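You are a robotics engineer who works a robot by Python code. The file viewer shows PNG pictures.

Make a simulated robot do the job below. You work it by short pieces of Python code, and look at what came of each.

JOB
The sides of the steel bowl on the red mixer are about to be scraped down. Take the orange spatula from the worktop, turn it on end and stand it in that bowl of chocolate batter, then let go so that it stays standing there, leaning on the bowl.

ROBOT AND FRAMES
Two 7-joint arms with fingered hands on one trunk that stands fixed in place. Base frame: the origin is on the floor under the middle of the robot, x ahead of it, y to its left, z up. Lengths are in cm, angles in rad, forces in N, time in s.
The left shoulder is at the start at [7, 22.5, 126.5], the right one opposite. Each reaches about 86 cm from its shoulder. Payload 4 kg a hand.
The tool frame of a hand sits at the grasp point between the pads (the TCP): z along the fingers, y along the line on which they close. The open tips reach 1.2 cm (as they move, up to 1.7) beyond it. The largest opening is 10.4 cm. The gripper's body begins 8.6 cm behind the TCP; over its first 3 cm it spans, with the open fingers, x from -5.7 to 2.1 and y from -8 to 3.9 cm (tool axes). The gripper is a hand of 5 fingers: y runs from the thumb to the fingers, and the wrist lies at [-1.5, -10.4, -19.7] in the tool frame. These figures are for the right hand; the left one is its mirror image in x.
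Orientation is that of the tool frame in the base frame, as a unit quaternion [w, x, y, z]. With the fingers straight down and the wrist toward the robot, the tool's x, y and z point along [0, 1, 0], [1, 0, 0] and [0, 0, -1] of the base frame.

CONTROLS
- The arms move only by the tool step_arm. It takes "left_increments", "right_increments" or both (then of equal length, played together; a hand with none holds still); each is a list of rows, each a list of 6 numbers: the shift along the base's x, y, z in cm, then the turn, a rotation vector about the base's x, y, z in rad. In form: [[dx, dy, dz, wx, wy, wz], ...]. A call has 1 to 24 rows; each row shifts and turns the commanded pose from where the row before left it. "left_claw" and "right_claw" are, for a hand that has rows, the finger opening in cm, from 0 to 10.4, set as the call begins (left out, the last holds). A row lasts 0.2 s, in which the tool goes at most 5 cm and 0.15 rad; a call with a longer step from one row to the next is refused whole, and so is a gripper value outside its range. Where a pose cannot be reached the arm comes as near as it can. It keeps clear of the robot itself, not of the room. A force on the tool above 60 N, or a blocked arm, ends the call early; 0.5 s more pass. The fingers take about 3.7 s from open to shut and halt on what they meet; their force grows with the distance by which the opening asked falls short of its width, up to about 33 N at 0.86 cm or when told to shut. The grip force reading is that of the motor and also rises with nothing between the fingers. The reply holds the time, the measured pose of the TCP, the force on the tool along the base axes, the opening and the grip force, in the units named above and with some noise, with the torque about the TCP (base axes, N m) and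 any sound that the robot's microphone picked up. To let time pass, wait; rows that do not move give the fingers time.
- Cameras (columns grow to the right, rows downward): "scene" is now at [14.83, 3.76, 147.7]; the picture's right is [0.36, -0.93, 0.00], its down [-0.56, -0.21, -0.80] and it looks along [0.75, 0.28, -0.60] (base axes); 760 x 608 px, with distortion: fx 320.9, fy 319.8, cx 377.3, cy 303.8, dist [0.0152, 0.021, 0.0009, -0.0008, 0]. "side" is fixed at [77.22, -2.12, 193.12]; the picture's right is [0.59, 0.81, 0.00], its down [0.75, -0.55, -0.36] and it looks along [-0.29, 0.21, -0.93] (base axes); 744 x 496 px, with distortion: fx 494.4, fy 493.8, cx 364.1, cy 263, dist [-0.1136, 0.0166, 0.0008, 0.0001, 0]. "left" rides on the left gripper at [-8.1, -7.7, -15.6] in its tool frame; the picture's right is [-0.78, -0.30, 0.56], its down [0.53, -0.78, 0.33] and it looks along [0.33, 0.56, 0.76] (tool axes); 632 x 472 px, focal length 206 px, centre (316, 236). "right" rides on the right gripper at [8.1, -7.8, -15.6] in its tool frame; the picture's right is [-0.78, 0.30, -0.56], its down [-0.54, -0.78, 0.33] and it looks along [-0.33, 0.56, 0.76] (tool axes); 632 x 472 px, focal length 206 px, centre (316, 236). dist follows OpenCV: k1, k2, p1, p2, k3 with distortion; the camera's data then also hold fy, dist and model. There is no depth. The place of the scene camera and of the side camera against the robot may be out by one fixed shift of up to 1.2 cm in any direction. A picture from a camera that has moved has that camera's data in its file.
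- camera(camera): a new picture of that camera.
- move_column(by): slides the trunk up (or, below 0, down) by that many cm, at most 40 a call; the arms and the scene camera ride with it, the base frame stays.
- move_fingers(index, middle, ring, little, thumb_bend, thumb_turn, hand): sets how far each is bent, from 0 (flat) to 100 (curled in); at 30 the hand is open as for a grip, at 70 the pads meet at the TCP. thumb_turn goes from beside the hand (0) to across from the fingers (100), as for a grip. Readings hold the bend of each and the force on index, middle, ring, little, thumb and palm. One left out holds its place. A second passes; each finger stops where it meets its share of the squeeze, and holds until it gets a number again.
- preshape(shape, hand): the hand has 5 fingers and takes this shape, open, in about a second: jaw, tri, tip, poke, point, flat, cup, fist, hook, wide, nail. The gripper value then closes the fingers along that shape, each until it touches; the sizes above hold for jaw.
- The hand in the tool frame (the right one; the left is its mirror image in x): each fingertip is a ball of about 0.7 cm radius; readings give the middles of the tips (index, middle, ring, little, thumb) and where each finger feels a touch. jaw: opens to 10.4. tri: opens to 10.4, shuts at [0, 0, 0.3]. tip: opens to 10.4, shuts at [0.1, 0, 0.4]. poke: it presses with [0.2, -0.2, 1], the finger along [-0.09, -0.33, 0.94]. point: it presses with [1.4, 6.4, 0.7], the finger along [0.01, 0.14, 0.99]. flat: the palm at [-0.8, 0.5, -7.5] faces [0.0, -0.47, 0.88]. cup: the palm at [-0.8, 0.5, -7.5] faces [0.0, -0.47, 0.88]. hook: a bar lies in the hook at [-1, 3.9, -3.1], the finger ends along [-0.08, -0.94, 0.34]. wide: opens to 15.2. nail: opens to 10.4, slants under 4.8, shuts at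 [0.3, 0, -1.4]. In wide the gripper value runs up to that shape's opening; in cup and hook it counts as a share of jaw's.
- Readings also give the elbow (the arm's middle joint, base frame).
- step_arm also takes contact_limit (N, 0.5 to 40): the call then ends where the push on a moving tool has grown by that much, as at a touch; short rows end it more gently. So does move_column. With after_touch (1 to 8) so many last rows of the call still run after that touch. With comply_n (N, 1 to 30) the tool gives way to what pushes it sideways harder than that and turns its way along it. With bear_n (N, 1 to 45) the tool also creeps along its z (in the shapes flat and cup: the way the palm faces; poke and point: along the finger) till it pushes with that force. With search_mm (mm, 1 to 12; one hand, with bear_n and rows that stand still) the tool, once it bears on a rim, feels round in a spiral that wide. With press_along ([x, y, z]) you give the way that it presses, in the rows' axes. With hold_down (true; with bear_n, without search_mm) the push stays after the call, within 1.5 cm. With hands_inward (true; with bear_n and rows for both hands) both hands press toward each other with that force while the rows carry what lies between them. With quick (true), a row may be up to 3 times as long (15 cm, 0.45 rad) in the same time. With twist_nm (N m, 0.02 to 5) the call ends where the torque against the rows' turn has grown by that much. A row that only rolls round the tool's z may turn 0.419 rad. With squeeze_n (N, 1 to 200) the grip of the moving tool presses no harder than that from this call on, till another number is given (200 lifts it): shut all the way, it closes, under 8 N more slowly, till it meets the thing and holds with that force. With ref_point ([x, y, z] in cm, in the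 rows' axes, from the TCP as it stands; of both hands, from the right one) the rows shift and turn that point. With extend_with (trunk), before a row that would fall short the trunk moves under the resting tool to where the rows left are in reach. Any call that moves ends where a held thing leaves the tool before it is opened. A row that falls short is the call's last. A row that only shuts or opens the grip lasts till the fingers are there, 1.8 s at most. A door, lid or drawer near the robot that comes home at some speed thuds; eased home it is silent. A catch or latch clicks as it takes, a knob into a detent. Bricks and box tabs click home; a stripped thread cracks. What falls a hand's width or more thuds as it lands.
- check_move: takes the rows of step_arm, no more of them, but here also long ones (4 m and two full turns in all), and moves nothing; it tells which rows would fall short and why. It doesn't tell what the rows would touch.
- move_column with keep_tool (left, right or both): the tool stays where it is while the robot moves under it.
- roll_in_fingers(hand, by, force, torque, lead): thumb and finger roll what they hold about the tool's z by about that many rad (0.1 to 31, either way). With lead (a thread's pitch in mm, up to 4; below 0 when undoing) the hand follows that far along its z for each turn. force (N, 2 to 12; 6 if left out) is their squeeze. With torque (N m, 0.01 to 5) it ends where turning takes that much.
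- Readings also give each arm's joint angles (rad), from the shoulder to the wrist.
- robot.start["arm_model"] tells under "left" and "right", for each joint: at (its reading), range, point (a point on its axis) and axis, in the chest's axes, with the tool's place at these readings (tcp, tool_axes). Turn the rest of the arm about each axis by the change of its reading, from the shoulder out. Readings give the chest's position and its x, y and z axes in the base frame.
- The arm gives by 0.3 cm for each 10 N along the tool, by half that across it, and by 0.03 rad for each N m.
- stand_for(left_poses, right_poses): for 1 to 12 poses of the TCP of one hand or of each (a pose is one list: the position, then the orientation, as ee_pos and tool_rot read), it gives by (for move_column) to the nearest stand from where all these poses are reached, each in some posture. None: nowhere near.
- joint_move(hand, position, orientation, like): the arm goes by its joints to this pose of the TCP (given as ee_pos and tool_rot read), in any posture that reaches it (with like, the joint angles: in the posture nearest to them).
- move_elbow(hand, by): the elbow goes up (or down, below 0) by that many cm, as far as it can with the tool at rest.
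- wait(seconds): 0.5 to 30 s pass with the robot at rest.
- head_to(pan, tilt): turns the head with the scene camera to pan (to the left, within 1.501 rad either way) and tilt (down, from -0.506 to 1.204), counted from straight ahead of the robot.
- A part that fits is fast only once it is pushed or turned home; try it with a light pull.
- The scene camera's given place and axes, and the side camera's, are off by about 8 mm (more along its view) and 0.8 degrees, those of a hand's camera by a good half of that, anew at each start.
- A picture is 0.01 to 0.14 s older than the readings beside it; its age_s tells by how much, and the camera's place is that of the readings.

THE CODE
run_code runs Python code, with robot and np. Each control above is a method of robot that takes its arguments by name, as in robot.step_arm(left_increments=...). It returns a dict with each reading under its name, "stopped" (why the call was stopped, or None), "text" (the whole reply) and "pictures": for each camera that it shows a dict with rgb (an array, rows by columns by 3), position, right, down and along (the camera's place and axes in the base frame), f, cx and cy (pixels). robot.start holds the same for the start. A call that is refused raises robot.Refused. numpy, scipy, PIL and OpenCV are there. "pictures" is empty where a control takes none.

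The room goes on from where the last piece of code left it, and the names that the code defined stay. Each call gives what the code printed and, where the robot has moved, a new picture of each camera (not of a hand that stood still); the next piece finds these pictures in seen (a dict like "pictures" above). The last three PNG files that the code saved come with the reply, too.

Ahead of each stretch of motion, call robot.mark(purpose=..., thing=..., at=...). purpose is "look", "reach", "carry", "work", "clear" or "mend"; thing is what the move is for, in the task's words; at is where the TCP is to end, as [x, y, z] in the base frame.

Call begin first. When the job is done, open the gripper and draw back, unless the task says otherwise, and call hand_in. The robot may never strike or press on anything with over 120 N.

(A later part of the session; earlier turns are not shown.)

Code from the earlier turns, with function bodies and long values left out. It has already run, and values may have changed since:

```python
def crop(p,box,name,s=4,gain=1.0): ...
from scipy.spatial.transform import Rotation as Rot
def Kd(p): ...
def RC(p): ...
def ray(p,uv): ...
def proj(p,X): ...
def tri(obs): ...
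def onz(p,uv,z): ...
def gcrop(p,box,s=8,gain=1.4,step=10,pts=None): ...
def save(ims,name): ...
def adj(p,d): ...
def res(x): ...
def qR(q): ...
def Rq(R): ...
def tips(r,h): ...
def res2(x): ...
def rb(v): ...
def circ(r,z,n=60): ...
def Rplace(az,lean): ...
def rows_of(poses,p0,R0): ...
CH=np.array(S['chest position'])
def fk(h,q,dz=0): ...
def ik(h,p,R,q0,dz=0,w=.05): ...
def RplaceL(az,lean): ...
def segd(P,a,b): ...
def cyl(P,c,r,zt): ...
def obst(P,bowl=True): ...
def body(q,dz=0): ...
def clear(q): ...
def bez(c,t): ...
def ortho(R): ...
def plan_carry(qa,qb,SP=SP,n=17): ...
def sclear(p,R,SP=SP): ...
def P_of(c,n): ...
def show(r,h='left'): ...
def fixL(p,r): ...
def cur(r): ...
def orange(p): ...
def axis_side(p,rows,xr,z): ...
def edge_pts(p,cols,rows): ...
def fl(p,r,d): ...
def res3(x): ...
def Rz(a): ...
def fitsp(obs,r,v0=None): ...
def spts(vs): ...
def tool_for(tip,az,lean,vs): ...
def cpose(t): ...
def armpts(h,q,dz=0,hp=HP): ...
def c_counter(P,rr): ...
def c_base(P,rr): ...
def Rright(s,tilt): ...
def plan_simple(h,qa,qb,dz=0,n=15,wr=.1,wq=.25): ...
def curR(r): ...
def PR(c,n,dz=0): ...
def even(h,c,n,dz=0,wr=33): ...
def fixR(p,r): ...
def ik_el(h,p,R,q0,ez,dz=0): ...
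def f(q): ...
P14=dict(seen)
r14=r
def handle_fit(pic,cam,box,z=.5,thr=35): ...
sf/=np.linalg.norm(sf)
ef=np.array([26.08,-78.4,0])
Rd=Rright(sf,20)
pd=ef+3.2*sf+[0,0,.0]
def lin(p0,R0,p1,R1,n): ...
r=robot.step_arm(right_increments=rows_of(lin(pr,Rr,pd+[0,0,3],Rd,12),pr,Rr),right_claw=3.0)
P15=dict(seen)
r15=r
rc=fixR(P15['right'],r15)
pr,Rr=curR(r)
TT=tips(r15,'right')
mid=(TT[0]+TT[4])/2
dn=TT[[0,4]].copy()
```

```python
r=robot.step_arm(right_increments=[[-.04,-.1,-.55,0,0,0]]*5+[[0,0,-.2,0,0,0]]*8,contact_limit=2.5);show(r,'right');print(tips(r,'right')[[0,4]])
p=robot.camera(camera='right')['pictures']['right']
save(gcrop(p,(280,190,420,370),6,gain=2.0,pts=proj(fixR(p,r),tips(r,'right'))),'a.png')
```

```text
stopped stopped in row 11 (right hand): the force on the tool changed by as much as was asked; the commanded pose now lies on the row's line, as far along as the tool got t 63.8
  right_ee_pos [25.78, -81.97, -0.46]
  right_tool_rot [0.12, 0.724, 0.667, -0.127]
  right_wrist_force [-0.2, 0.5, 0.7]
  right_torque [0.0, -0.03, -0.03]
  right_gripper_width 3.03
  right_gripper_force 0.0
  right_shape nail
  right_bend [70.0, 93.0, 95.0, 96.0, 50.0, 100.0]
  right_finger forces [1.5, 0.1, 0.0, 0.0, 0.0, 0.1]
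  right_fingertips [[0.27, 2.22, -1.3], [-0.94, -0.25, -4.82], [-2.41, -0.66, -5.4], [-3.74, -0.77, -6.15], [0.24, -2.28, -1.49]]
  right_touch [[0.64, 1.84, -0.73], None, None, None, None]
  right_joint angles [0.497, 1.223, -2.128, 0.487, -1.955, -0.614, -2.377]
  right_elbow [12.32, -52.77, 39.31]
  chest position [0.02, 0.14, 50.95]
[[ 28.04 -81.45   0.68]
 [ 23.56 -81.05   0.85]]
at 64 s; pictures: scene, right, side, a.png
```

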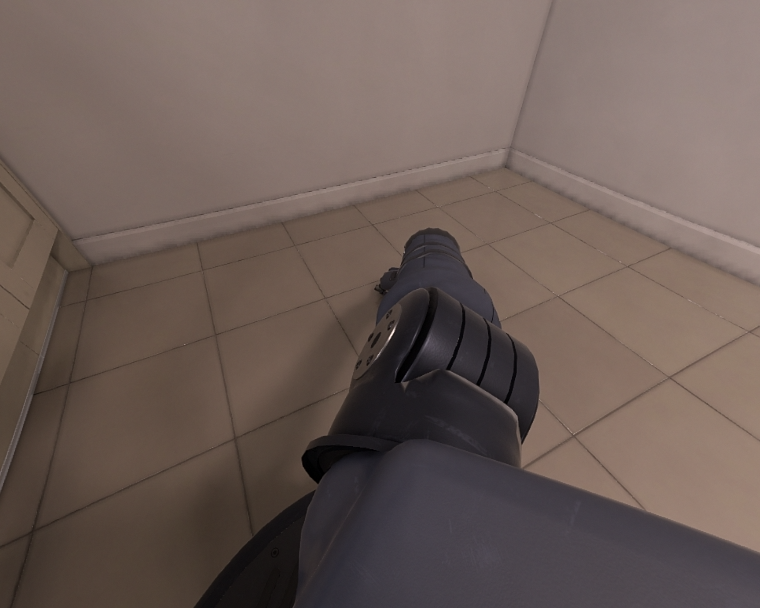

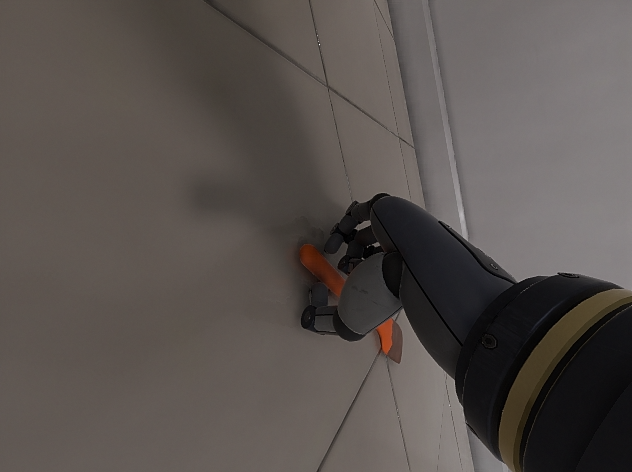

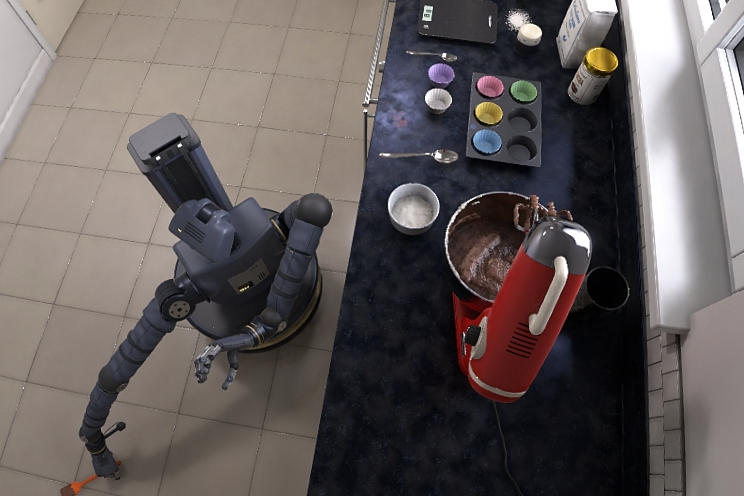

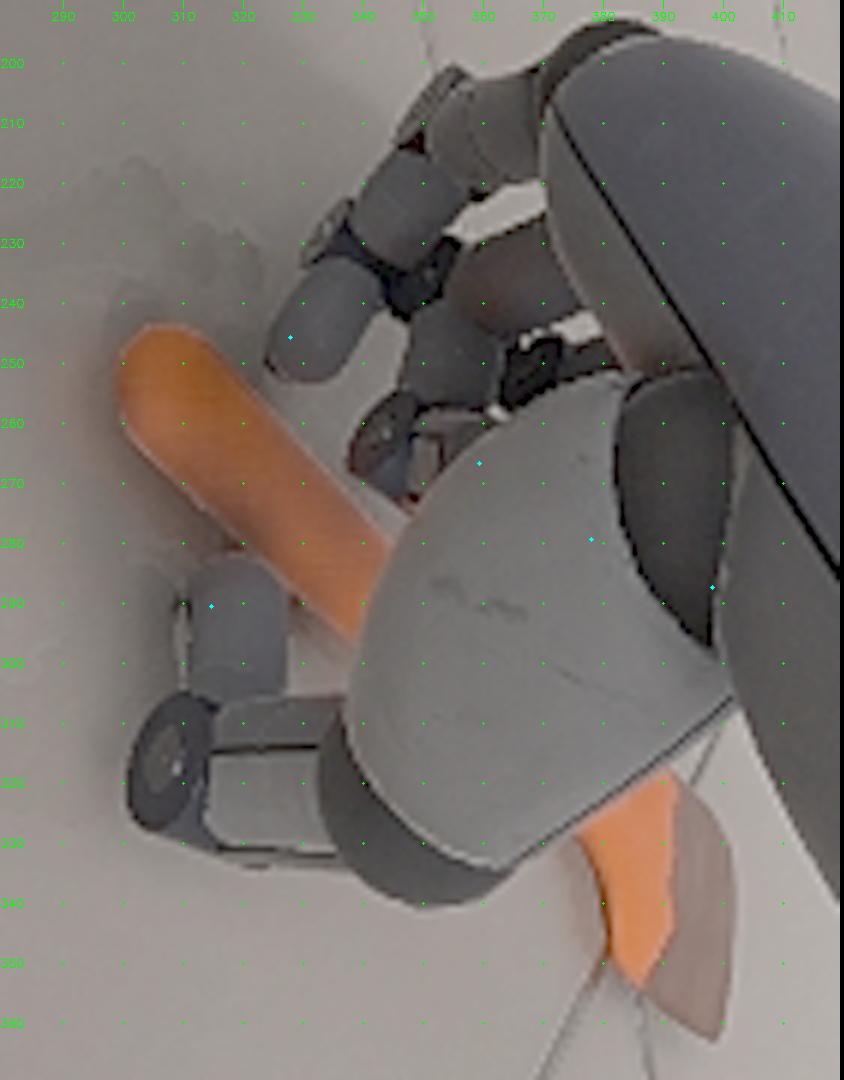

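```python
r=robot.step_arm(right_increments=[[0]*6]*5,right_claw=0,squeeze_n=5,bear_n=3,press_along=[0,0,-1]);show(r,'right');print(tips(r,'right')[[0,4]])
p2_=robot.camera(camera='right')['pictures']['right']
save([gcrop(p,(280,190,420,370),5,gain=2.0),gcrop(p2_,(280,190,420,370),5,gain=2.0)],'a.png')
```

```text
stopped None t 66.0
  right_ee_pos [25.62, -82.08, -0.33]
  right_tool_rot [0.117, 0.725, 0.667, -0.127]
  right_wrist_force [-0.1, 1.2, 3.5]
  right_mean force [0.05, 0.76, 2.8]
  right_torque [0.0, -0.03, -0.03]
  right_gripper_width 1.27
  right_gripper_force 4.7
  right_shape nail
  right_bend [74.0, 99.0, 100.0, 100.0, 50.0, 100.0]
  right_finger forces [7.1, 0.0, 0.0, 0.0, 6.1, 0.0]
  right_fingertips [[0.42, 1.29, -1.38], [-0.87, -0.31, -5.66], [-2.48, -0.53, -6.28], [-3.71, -0.66, -6.94], [0.37, -1.54, -1.47]]
  right_touch [[0.51, 0.75, -1.15], None, None, None, [0.34, -1.07, -1.31]]
  right_joint angles [0.497, 1.227, -2.126, 0.492, -1.953, -0.614, -2.382]
  right_elbow [12.36, -53.23, 39.37]
  chest position [0.02, 0.16, 50.95]
[[ 26.98 -81.33   0.83]
 [ 24.16 -81.11   0.93]]
at 66 s; pictures: scene, right, side, a.png
```

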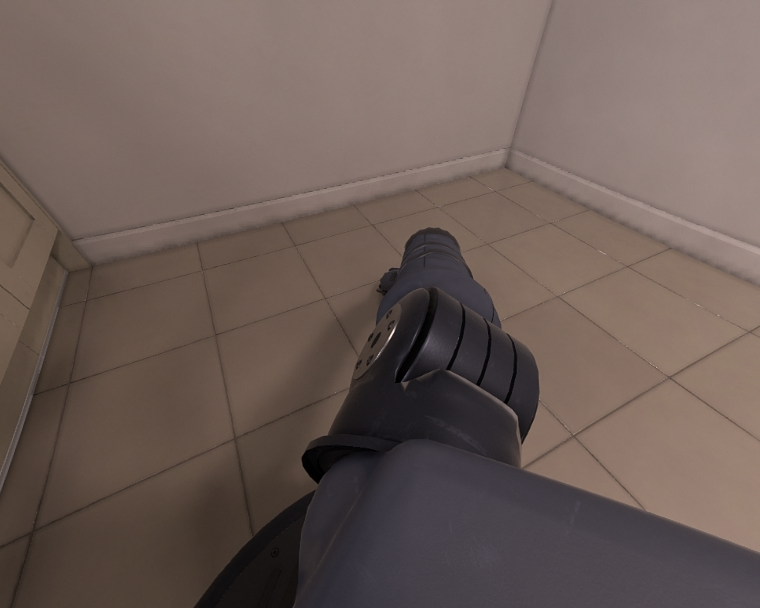

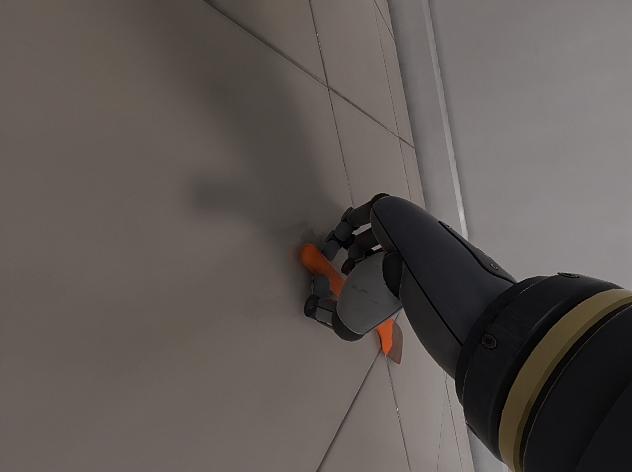

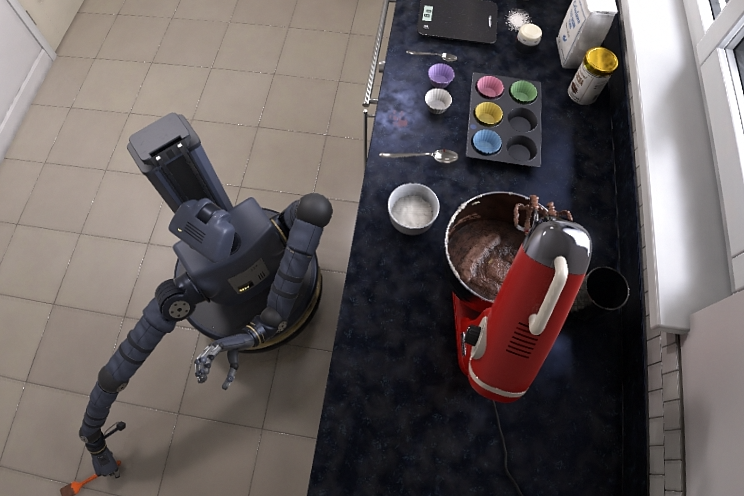

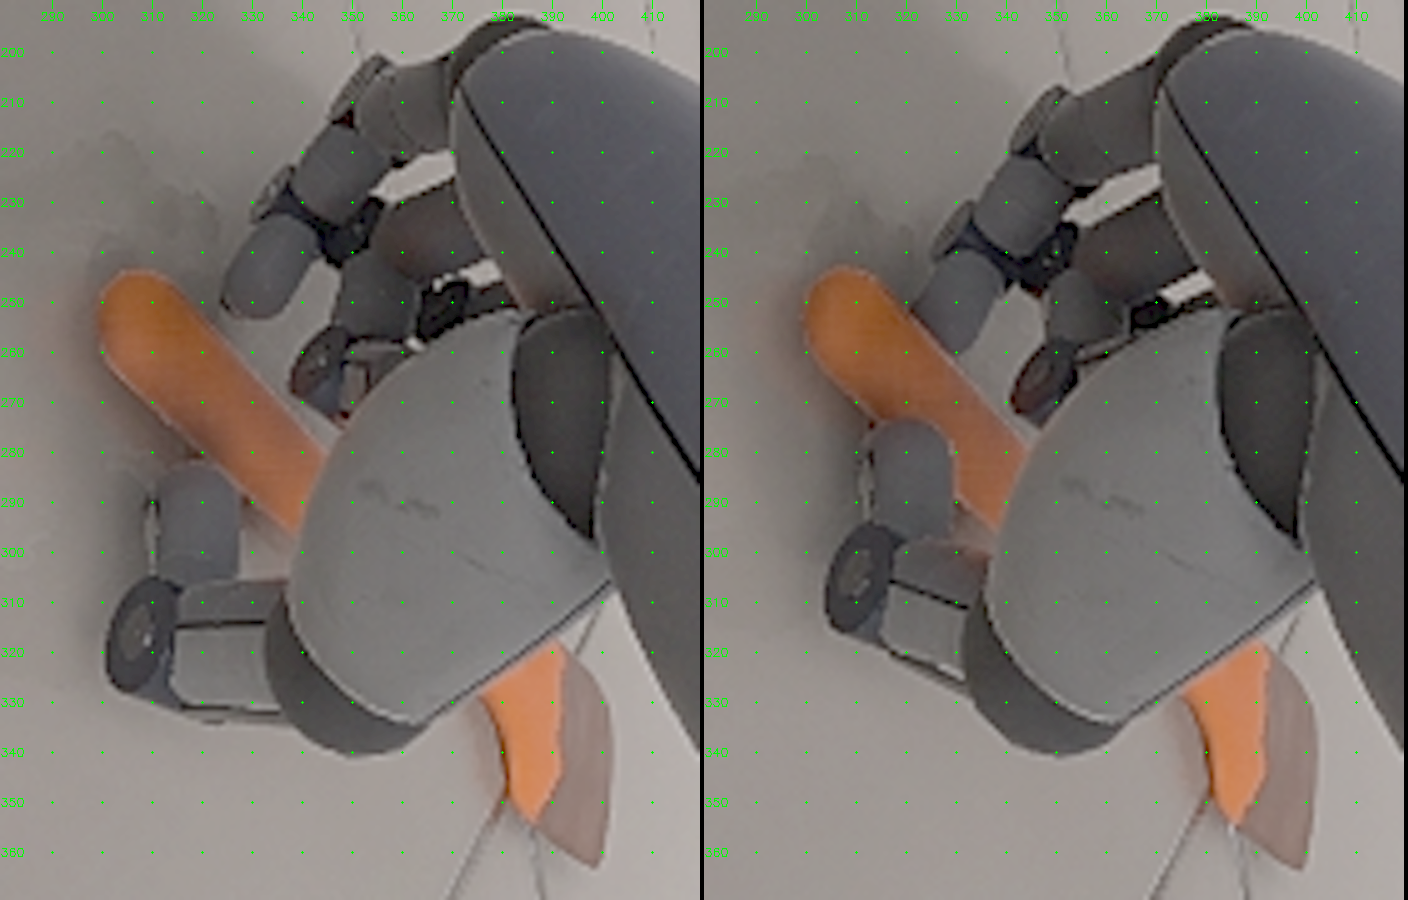

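```python
pr,Rr=curR(r);L=17
e2=pr-L*sf
def drag(L):
    return [(pr-a*L*sf+[0,0,h],Rr) for a,h in[(0,.5),(.04,1),(.12,1.1),(.24,1.1),(.38,1.1),(.52,1.1),(.66,1.1),(.79,1.1),(.9,1),(.97,.7),(1,.35),(1,.05)]]
for L in(18,17,16,15):
    pcm=ef-L*sf+12.5*sf+[0,0,-.8]
    c=robot.check_move(right_increments=rows_of(drag(L)+lin(pr-L*sf,Rr,pcm+[0,0,2.5],Rright(sf,0),6)+[(pcm,Rright(sf,0)),(pcm+[0,0,5],Rright(sf,0))],pr,Rr));print(L,c['text'].split('\n')[0])
    if 'every row' in c['text']:
        robot.mark(purpose='mend',thing='orange spatula',at=[float(v) for v in pr-L*sf])
        r=robot.step_arm(right_increments=rows_of(drag(L),pr,Rr));show(r,'right');break
p3_=robot.camera(camera='right')['pictures']['right']
save([gcrop(p2_,(280,190,420,370),5,gain=2.0),gcrop(p3_,(280,190,420,370),5,gain=2.0)],'a.png')
```

```text
18 every row is in reach
stopped None t 70.6
  right_ee_pos [27.12, -64.22, -0.27]
  right_tool_rot [0.117, 0.722, 0.67, -0.126]
  right_wrist_force [-0.3, -0.3, 1.9]
  right_torque [0.01, 0.0, -0.02]
  right_gripper_width 1.26
  right_gripper_force 3.0
  right_shape nail
  right_bend [74.0, 97.0, 99.0, 100.0, 50.0, 100.0]
  right_finger forces [3.4, 0.1, 0.0, 0.0, 4.1, 0.0]
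  right_fingertips [[0.3, 1.2, -1.4], [-0.81, -0.3, -5.27], [-2.5, -0.68, -6.07], [-3.69, -0.75, -6.62], [0.18, -1.6, -1.55]]
  right_touch [[0.44, 0.74, -1.19], None, None, None, [0.33, -1.01, -1.2]]
  right_joint angles [-0.885, 0.963, 0.307, 1.522, -2.608, 0.267, -2.915]
  right_elbow [-6.12, -50.06, 37.77]
  chest position [0.02, 0.15, 50.95]
at 71 s; pictures: scene, right, side, a.png
```

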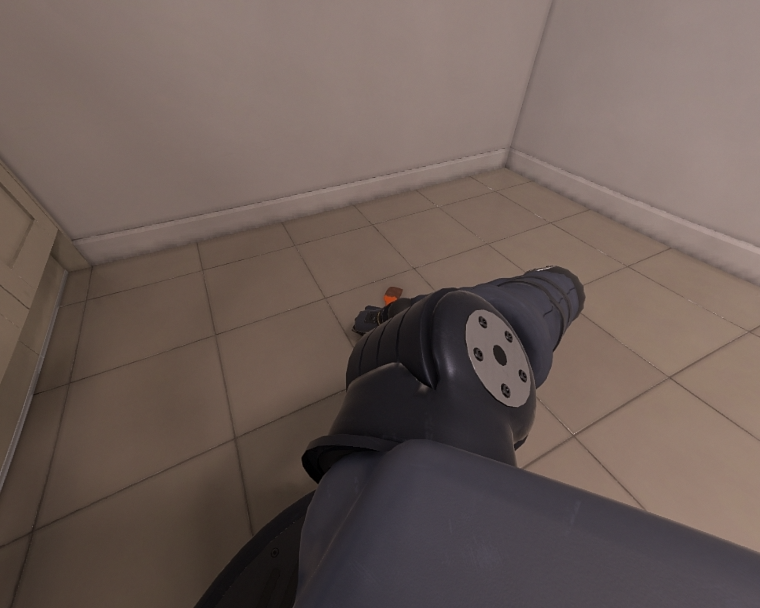

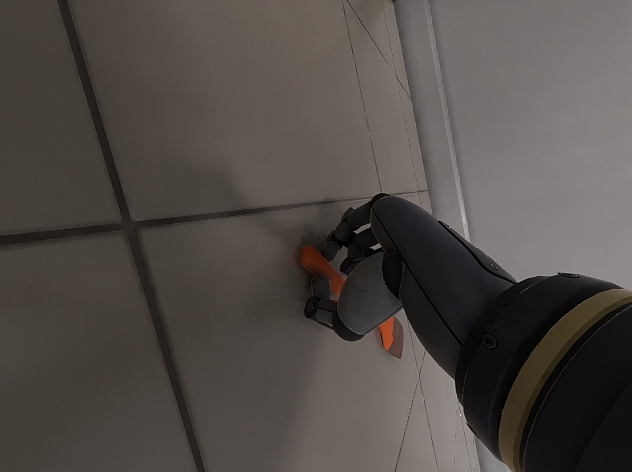

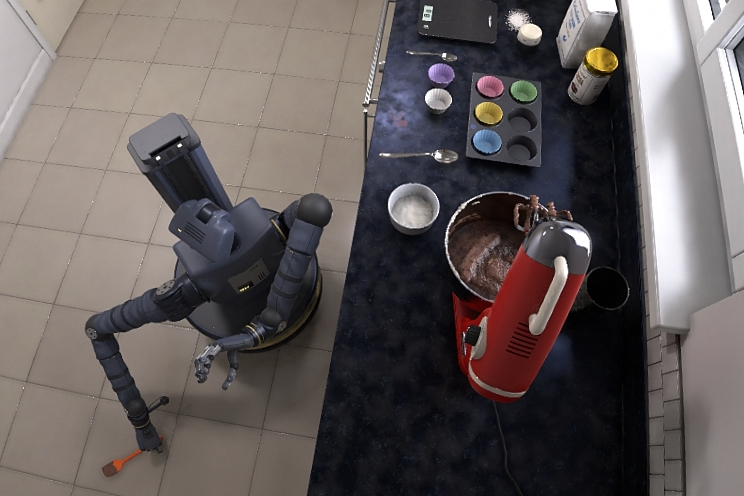

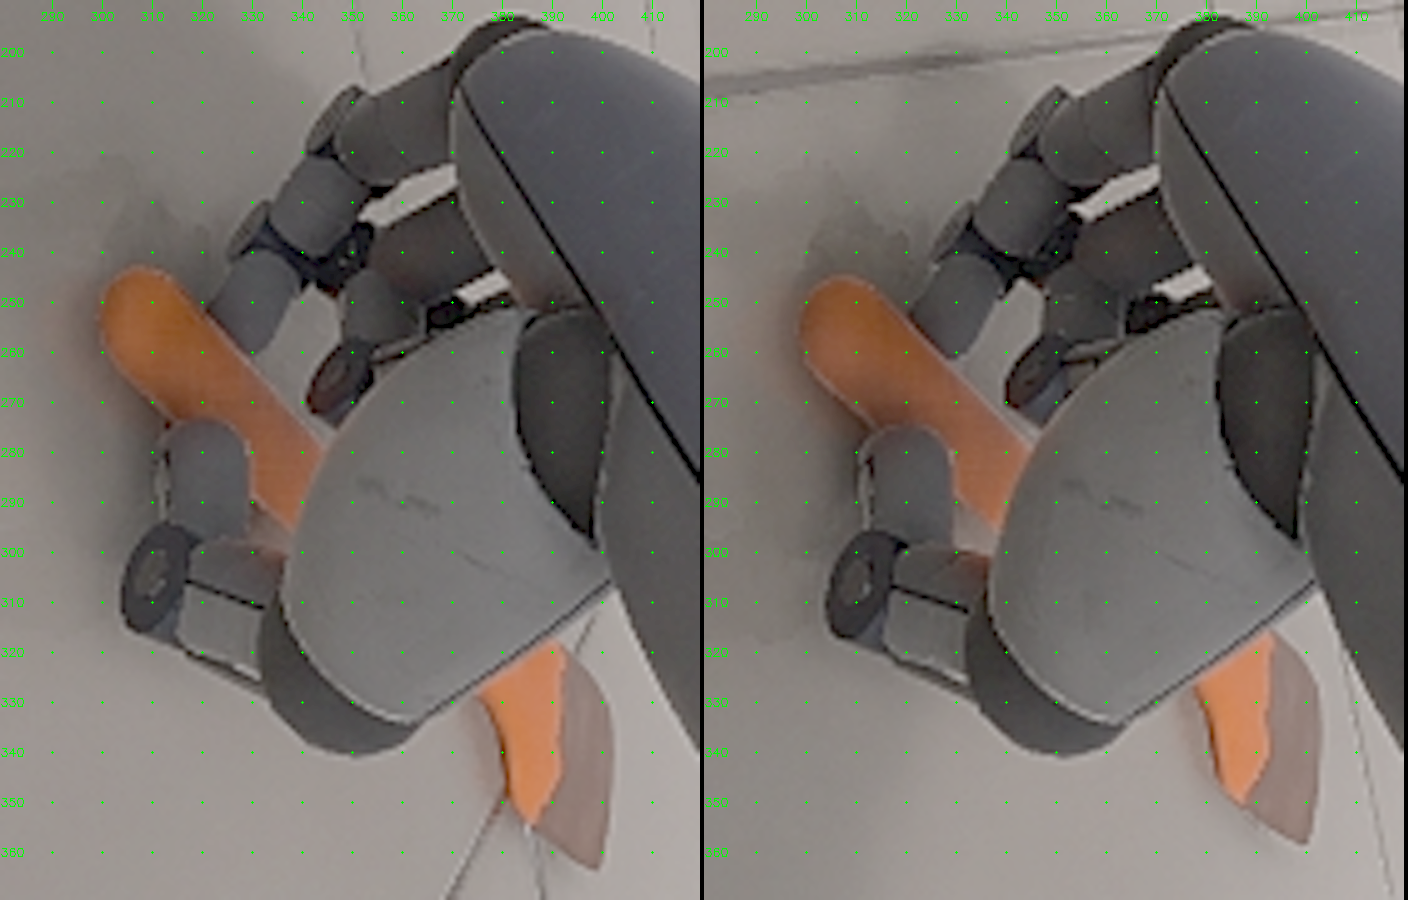

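```python
pr,Rr=curR(r);r16=r
sf2=np.array([-.055,-.9985,0]);ef2=np.array([27.4,-60.5,0]);Rc=Rright(sf2,0)
pcm=ef2+13.35*sf2+[0,0,1.6]
r=robot.step_arm(right_increments=[[0]*6],right_claw=2.8)
poses=[(pr+[0,0,.8],Rr)]+lin(pr+[0,0,1.6],Rr,pcm,Rc,7)
c=robot.check_move(right_increments=rows_of(poses+[(pcm-[0,0,2.5],Rc)],pr,Rr));print(c['text'])
if 'every row' in c['text']:
    robot.mark(purpose='mend',thing='orange spatula',at=[float(v) for v in pcm-[0,0,2.3]])
    r=robot.step_arm(right_increments=rows_of(poses,pr,Rr));show(r,'right')
P17={c:robot.camera(camera=c)['pictures'][c] for c in('right','side')};r17=r;rc=fixR(P17['right'],r)
TT=tips(r,'right');mid=(TT[0]+TT[4])/2;print(TT[[0,4]])
save([gcrop(P17['right'],(150,130,420,370),4,gain=2.0,step=20,pts=np.vstack([proj(rc,TT[[0,4]]),proj(rc,[np.r_[mid[:2],.55]+sf2*t for t in range(-13,6)])])),gcrop(P17['side'],(90,410,180,490),6,gain=1.4)],'a.png')
```

```text
every row is in reach
right fingertips at the last pose, as now bent (base frame): [[28.9, -73.7, 0.3], [26.4, -74.6, 3.6], [26.0, -76.2, 4.6], [25.8, -77.4, 5.2], [24.5, -73.4, 0.4]]
stopped None t 74.2
  right_ee_pos [26.7, -73.77, 1.38]
  right_tool_rot [-0.001, 0.728, 0.685, -0.001]
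  right_wrist_force [0.8, 0.2, 0.1]
  right_torque [-0.01, 0.0, 0.04]
  right_gripper_width 2.8
  right_gripper_force 0.2
  right_shape nail
  right_bend [71.0, 93.0, 95.0, 96.0, 50.0, 100.0]
  right_finger forces [0.0, 0.1, 0.0, 0.0, 0.1, 0.0]
  right_fingertips [[0.17, 2.05, -1.37], [-0.9, -0.26, -4.66], [-2.51, -0.7, -5.59], [-3.6, -0.74, -6.17], [0.18, -2.16, -1.55]]
  right_joint angles [-0.134, 1.377, -0.937, 0.766, -2.882, -0.648, -1.841]
  right_elbow [7.1, -54.49, 42.96]
  chest position [0.03, 0.13, 50.95]
[[ 28.76 -73.73   2.74]
 [ 24.56 -73.46   2.94]]
at 74 s; pictures: scene, right, side, a.png
```

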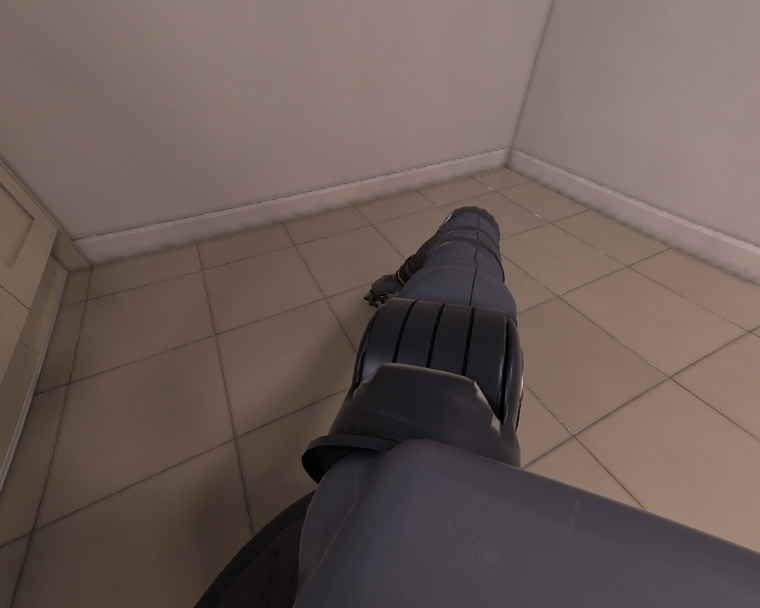

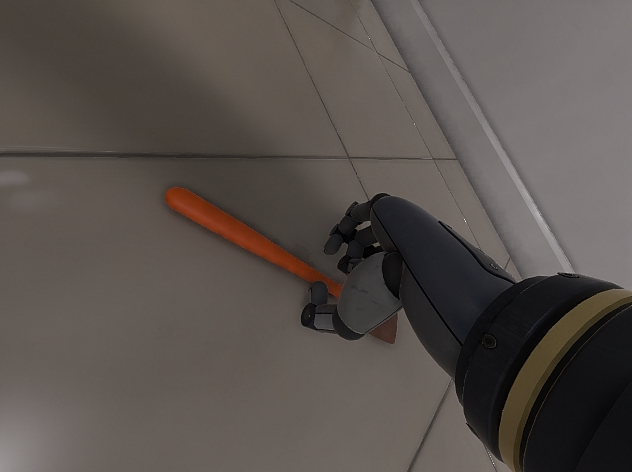

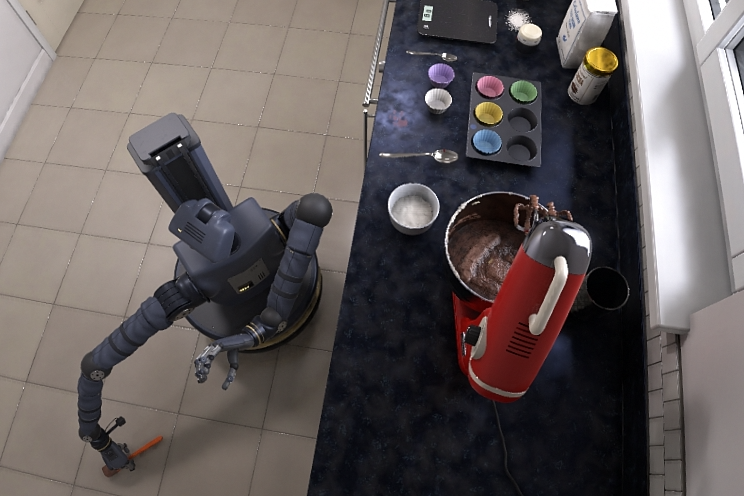

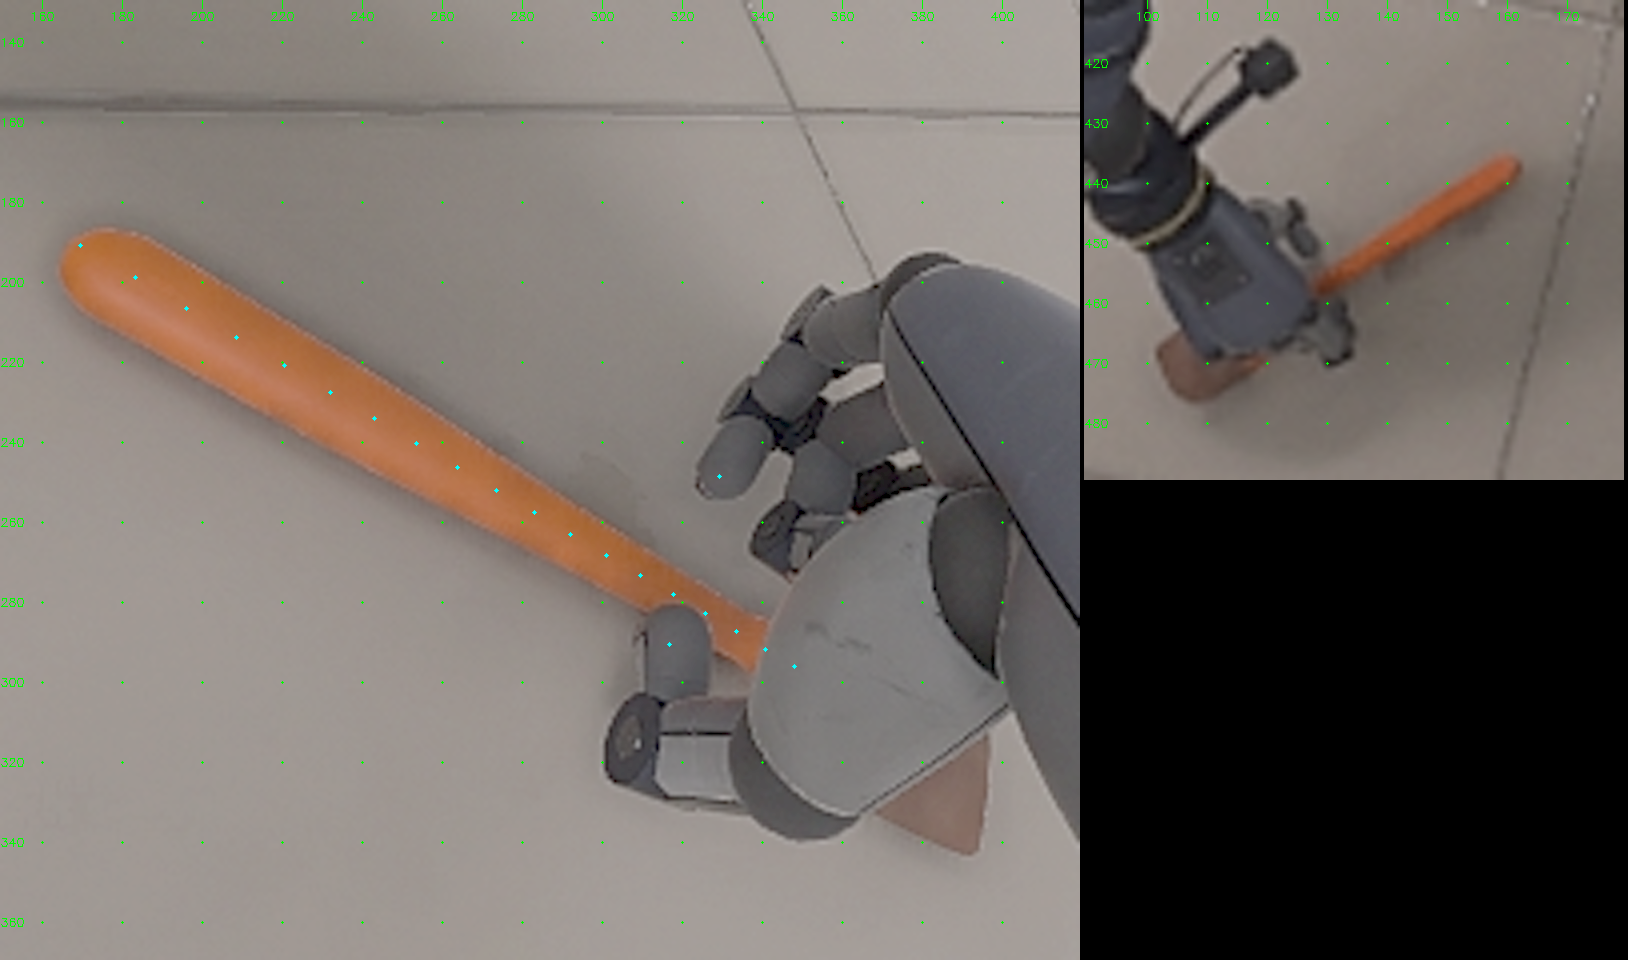

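```python
r=robot.step_arm(right_increments=[[-.02,0,-.5,0,0,0]]*3+[[0,0,-.2,0,0,0]]*6,contact_limit=2.5,right_claw=2.3);show(r,'right');print(tips(r,'right')[[0,4]])
if r['stopped'] and tips(r,'right')[0][2]<1.1:
    r=robot.step_arm(right_increments=[[0]*6]*5,right_claw=0,squeeze_n=6,bear_n=4);show(r,'right');print(tips(r,'right')[[0,4]])
p4_=robot.camera(camera='right')['pictures']['right'];r18=r
save(gcrop(p4_,(150,150,420,370),5,gain=2.0,step=20),'a.png')
```

```text
stopped stopped in row 8 (right hand): the force on the tool changed by as much as was asked; the commanded pose now lies on the row's line, as far along as the tool got t 76.4
  right_ee_pos [26.71, -73.75, -0.62]
  right_tool_rot [0.001, 0.728, 0.685, -0.001]
  right_wrist_force [-0.1, 0.2, 1.1]
  right_torque [0.01, -0.04, 0.01]
  right_gripper_width 2.28
  right_gripper_force 0.1
  right_shape nail
  right_bend [72.0, 93.0, 95.0, 96.0, 50.0, 100.0]
  right_finger forces [1.4, 0.0, 0.1, 0.1, 0.0, 0.0]
  right_fingertips [[0.27, 1.9, -1.37], [-0.95, -0.36, -4.68], [-2.51, -0.7, -5.59], [-3.6, -0.74, -6.17], [0.22, -1.97, -1.43]]
  right_touch [[0.56, 1.37, -0.71], None, None, None, None]
  right_joint angles [0.075, 1.314, -1.211, 0.658, -2.782, -0.688, -1.89]
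  right_elbow [8.37, -53.87, 40.8]
  chest position [0.02, 0.14, 50.96]
[[ 28.62 -73.59   0.75]
 [ 24.76 -73.41   0.81]]
stopped None t 78.6
  right_ee_pos [26.7, -73.82, -0.6]
  right_tool_rot [-0.002, 0.727, 0.686, 0.001]
  right_wrist_force [-1.2, 1.1, 3.3]
  right_mean force [-1.45, 0.17, 4.72]
  right_torque [0.01, -0.02, 0.09]
  right_gripper_width 0.93
  right_gripper_force 6.8
  right_shape nail
  right_bend [74.0, 100.0, 100.0, 100.0, 50.0, 100.0]
  right_finger forces [7.1, 0.2, 0.1, 0.1, 6.9, 0.1]
  right_fingertips [[0.44, 1.14, -1.43], [-0.76, -0.4, -5.84], [-2.48, -0.7, -6.41], [-3.61, -0.69, -6.99], [0.34, -1.36, -1.6]]
  right_touch [[0.53, 0.69, -1.13], None, None, None, [0.29, -0.72, -1.24]]
  right_joint angles [0.072, 1.312, -1.211, 0.656, -2.78, -0.691, -1.892]
  right_elbow [8.48, -53.73, 40.93]
  chest position [0.02, 0.16, 50.96]
[[ 27.87 -73.45   0.83]
 [ 25.36 -73.41   1.  ]]
at 79 s; pictures: scene, right, side, a.png
```

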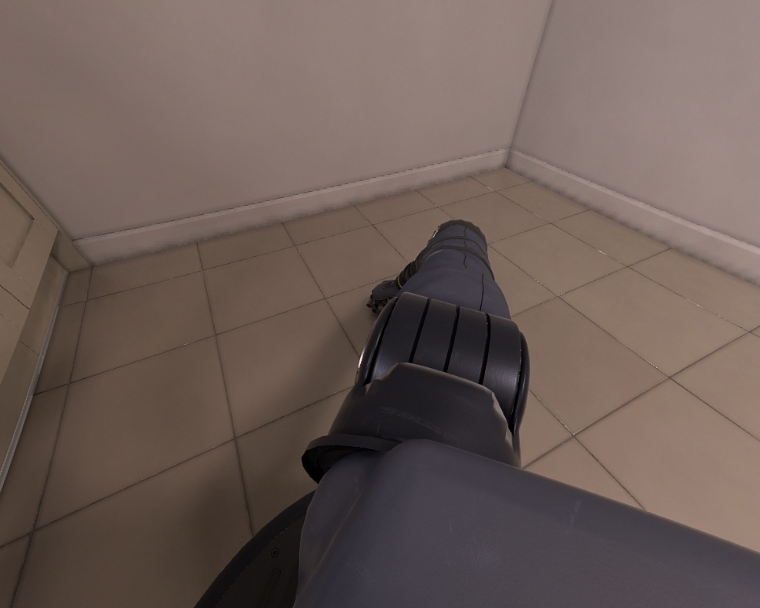

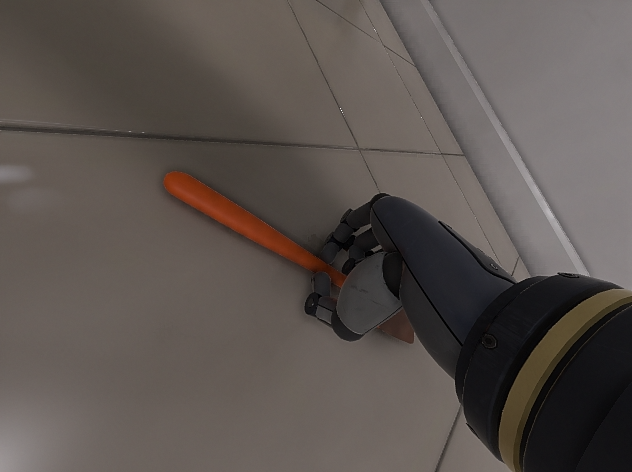

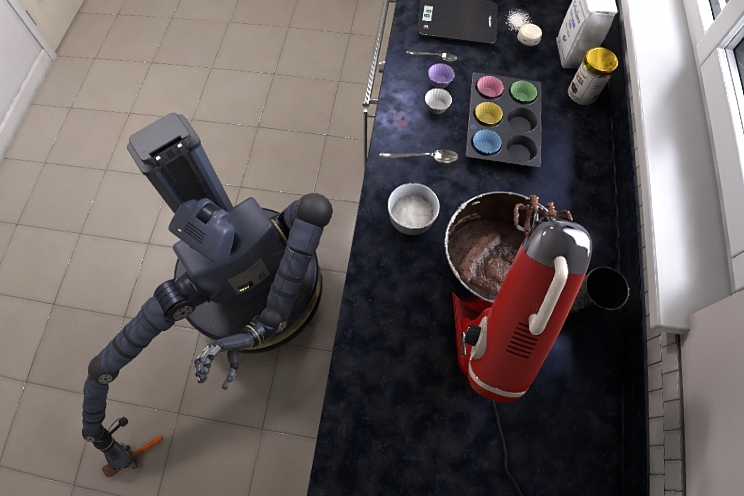

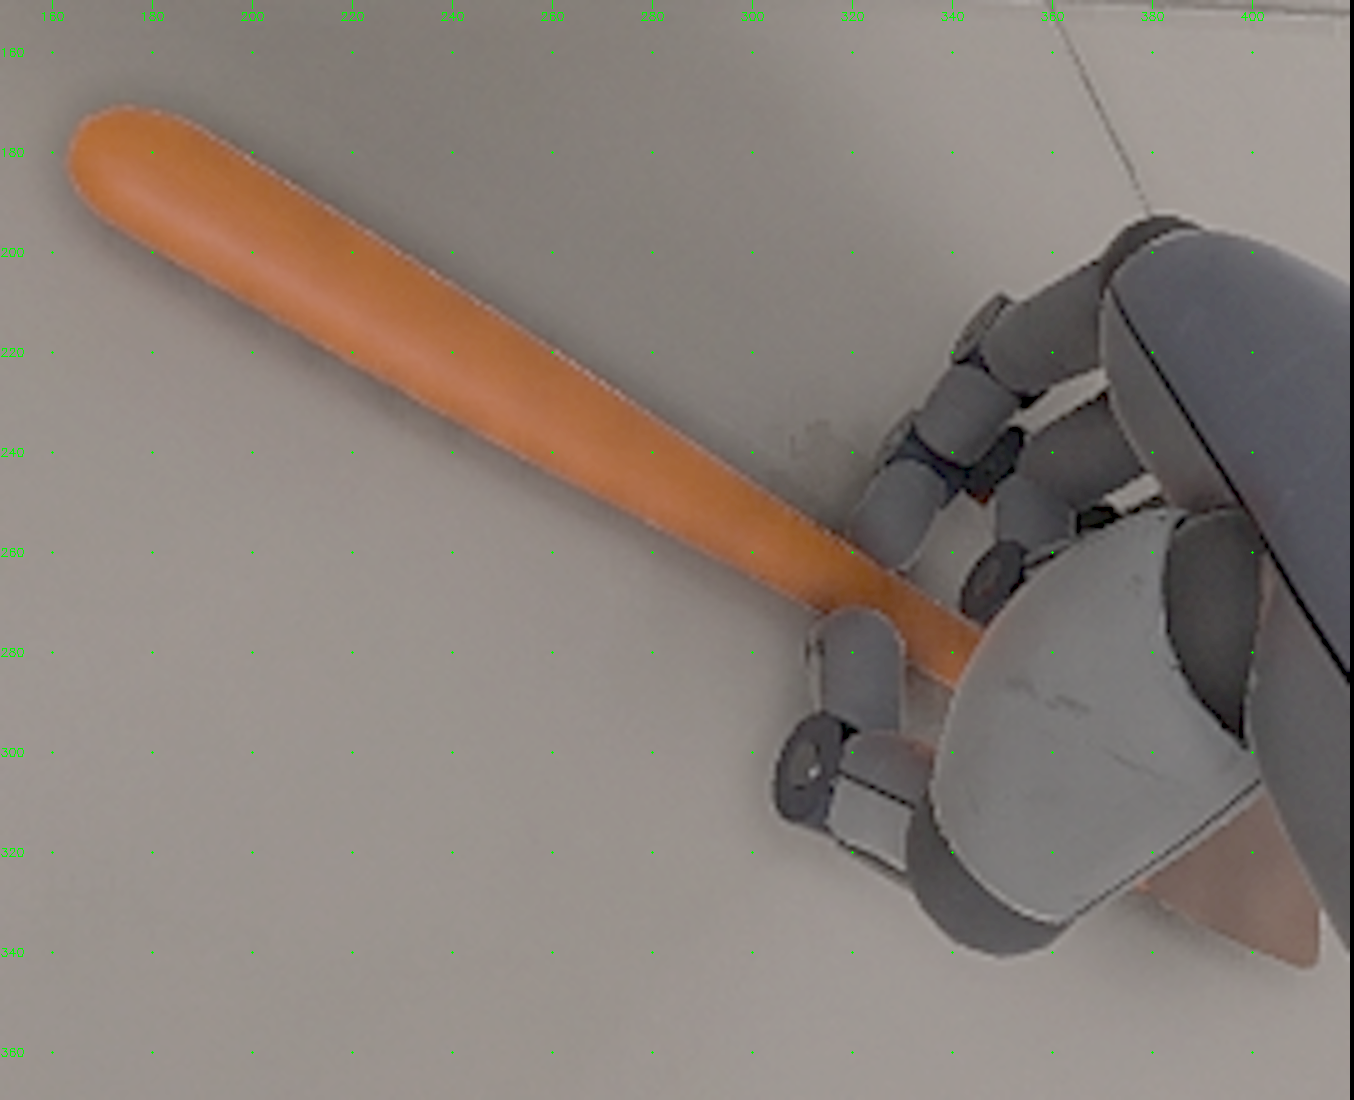

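```python
def hline(p):
    m=np.minimum(orange(p),60);o=[]
    for u in(190,230,270,305):
        w=m[150:310,u-2:u+3].sum(1);o.append(round(float((w*np.arange(150,310)).sum()/max(w.sum(),1)),2))
    return o
def st(r): return (r['time_s'],r['stopped'],r['right_gripper_width'],r['right_finger forces'][0],r['right_finger forces'][4],r.get('right_touch'))
print(hline(p4_))
r=robot.step_arm(right_increments=[[0,0,dz,0,0,0] for dz in(.4,.8,.8)]);print(st(r));p5_=robot.camera(camera='right')['pictures']['right'];print(hline(p5_))
for i in range(2):
    if r['stopped'] is None:
        r=robot.wait(seconds=1.5);print(st(r));p5_=robot.camera(camera='right')['pictures']['right'];print(hline(p5_))
save(gcrop(p5_,(150,150,420,370),5,gain=2.0,step=20),'a.png')
```

```text
[190.31, 214.05, 237.75, 258.46]
(79.7, None, 0.88, 5.6, 5.3, [[0.13, 0.61, -1.1], None, None, None, [0.18, -0.74, -1.24]])
[194.22, 217.06, 239.48, 259.29]
(81.2, None, 0.88, 5.7, 5.3, [[0.19, 0.57, -1.14], None, None, None, [0.15, -0.79, -1.25]])
[193.98, 216.8, 239.42, 259.26]
(82.7, None, 0.88, 5.7, 5.2, [[0.15, 0.68, -1.12], None, None, None, [0.25, -0.8, -1.34]])
[193.96, 216.8, 239.41, 259.26]
at 83 s; pictures: scene, right, side, a.png
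```

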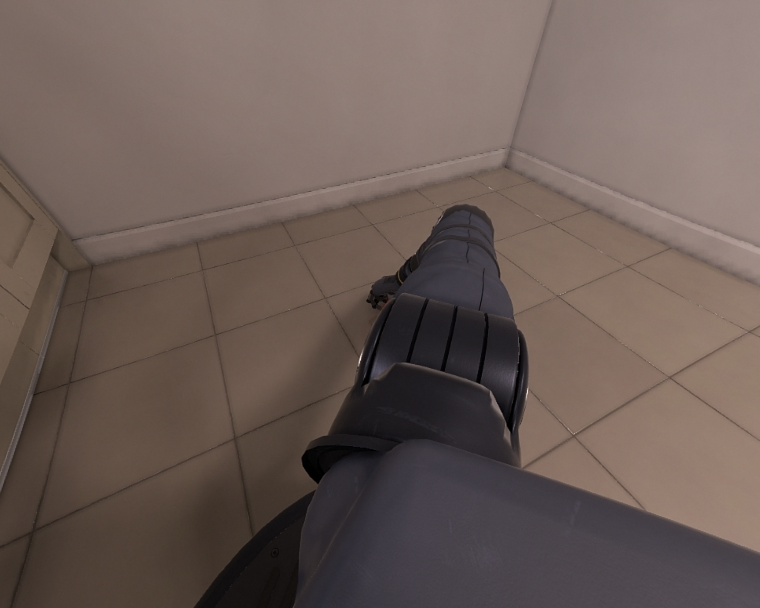

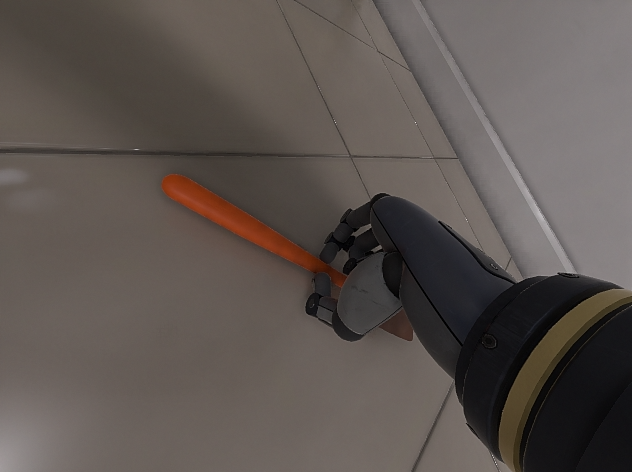

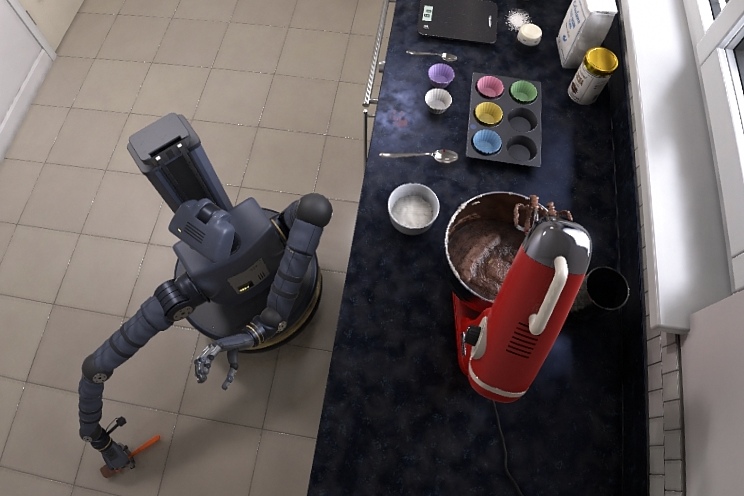

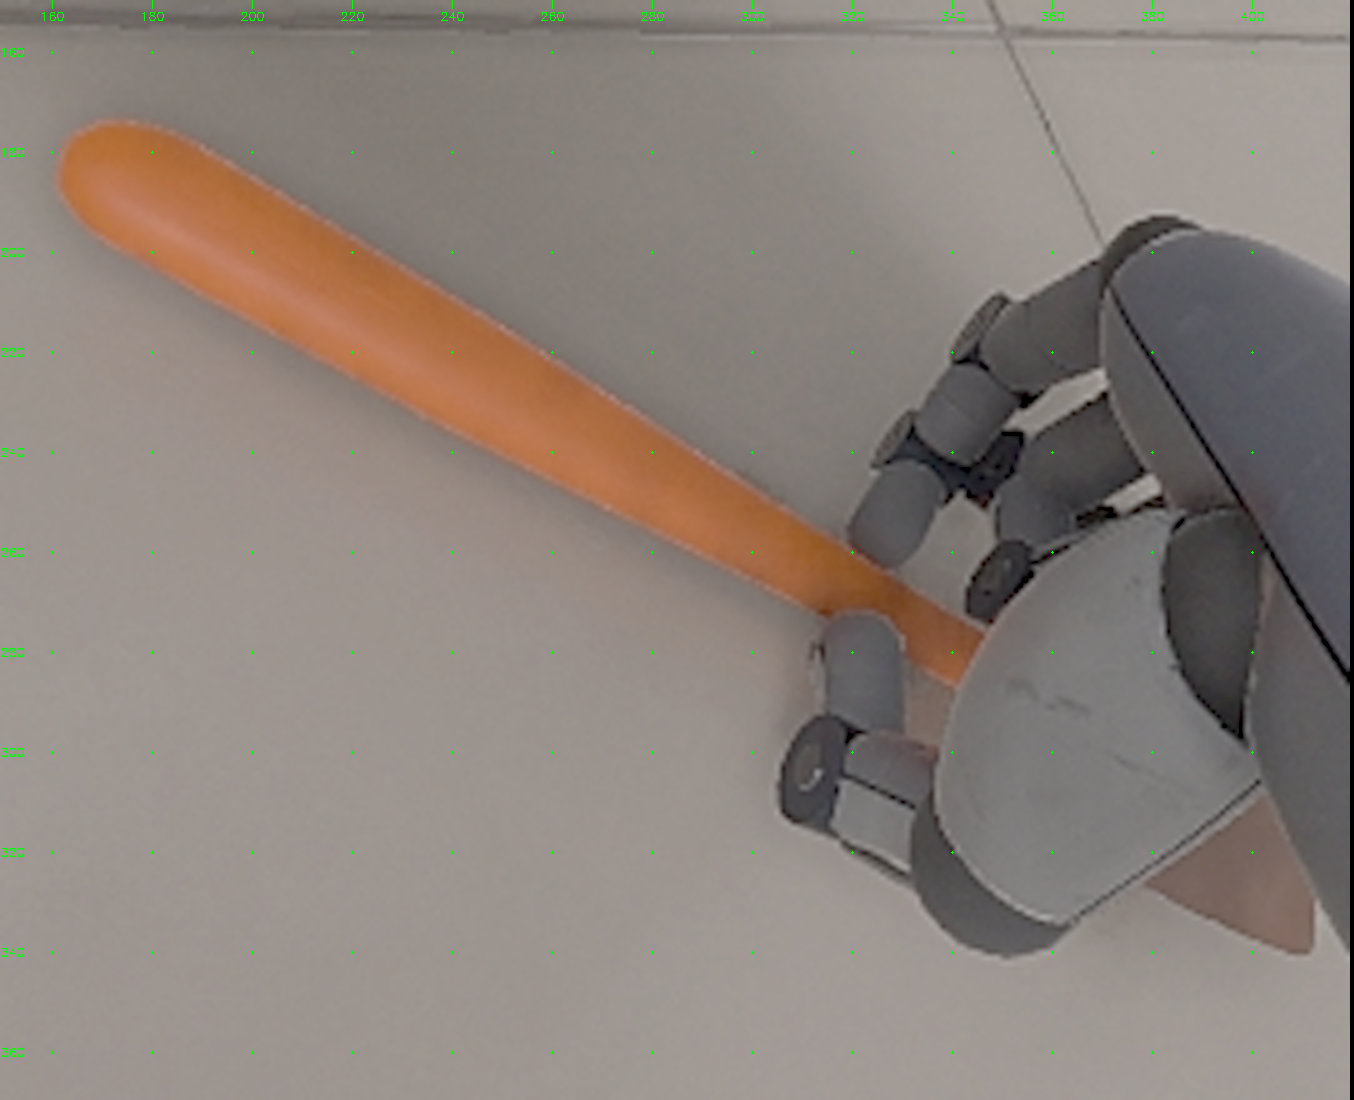

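```python
pr,Rr=curR(r);qr=np.array(r['right_joint angles']);DZ=r['chest position'][2]-CH[2];print(qr,fk('right',qr,DZ)[0]-pr)
def ease(n):
    w=np.ones(n);w[:3]=[.3,.6,.85];w[-3:]=[.85,.6,.3];return np.cumsum(w)/w.sum()
def pb(cp,R0,R1,n):
    w=Rot.from_matrix(R1@R0.T).as_rotvec();return [(bez(cp,t),Rot.from_rotvec(w*t).as_matrix()@R0) for t in ease(n)]
def sv(az): return np.array([np.cos(np.radians(az)),np.sin(np.radians(az)),0])
for azs in(-93,-105,-115):
    pm=np.array([44,-42,7.]);cp=[pr,pr+[2,8,4],pm+[-7,-11,0],pm]
    poses=pb(cp,Rr,Rright(sv(azs),0),22);q=qr.copy();o=[]
    for p,R in poses:
        qn,er=ik('right',p,R,q,DZ);o.append(abs(qn-q).max());q=qn
    print(azs,q,round(er,2),np.round(max(o),2),robot.check_move(right_increments=rows_of(poses+[(np.array([50,-25,27.]),Rright(sv(azs),0)),(np.array([63,6,27.]),Rright(sv(-90),0))],pr,Rr))['text'].split('\n')[0])
```

```text
[ 0.04  1.39 -1.2   0.76 -2.74 -0.66 -1.91] [ 0.17  0.02 -0.08]
-93 [ 1.32  1.39 -2.13  1.87 -2.86  0.49 -1.69] 0.0 1.15 every row is in reach
-105 [-1.15  2.56 -0.26  1.92 -0.49 -0.6  -3.  ] 2.77 1.06 right hand would fall short: row 17 (row 17: joint 3, 5 at its end (1 is at the shoulder); short by 2.2 cm and 0.017 rad; another posture of the arm reaches the last pose; with extend_with the robot looks for a place from which the rows are in reach)
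-115 [-1.15  2.57 -0.24  1.94 -0.31 -0.61 -3.  ] 3.08 0.97 right hand would fall short: row 15, 16, 17, 18 (row 15: joint 3, 5 at its end (1 is at the shoulder); short by 1.1 cm and 0.017 rad; another posture of the arm reaches the last pose; with extend_with the robot looks for a place from which the rows are in reach)
at 83 s; pictures: scene, side
```

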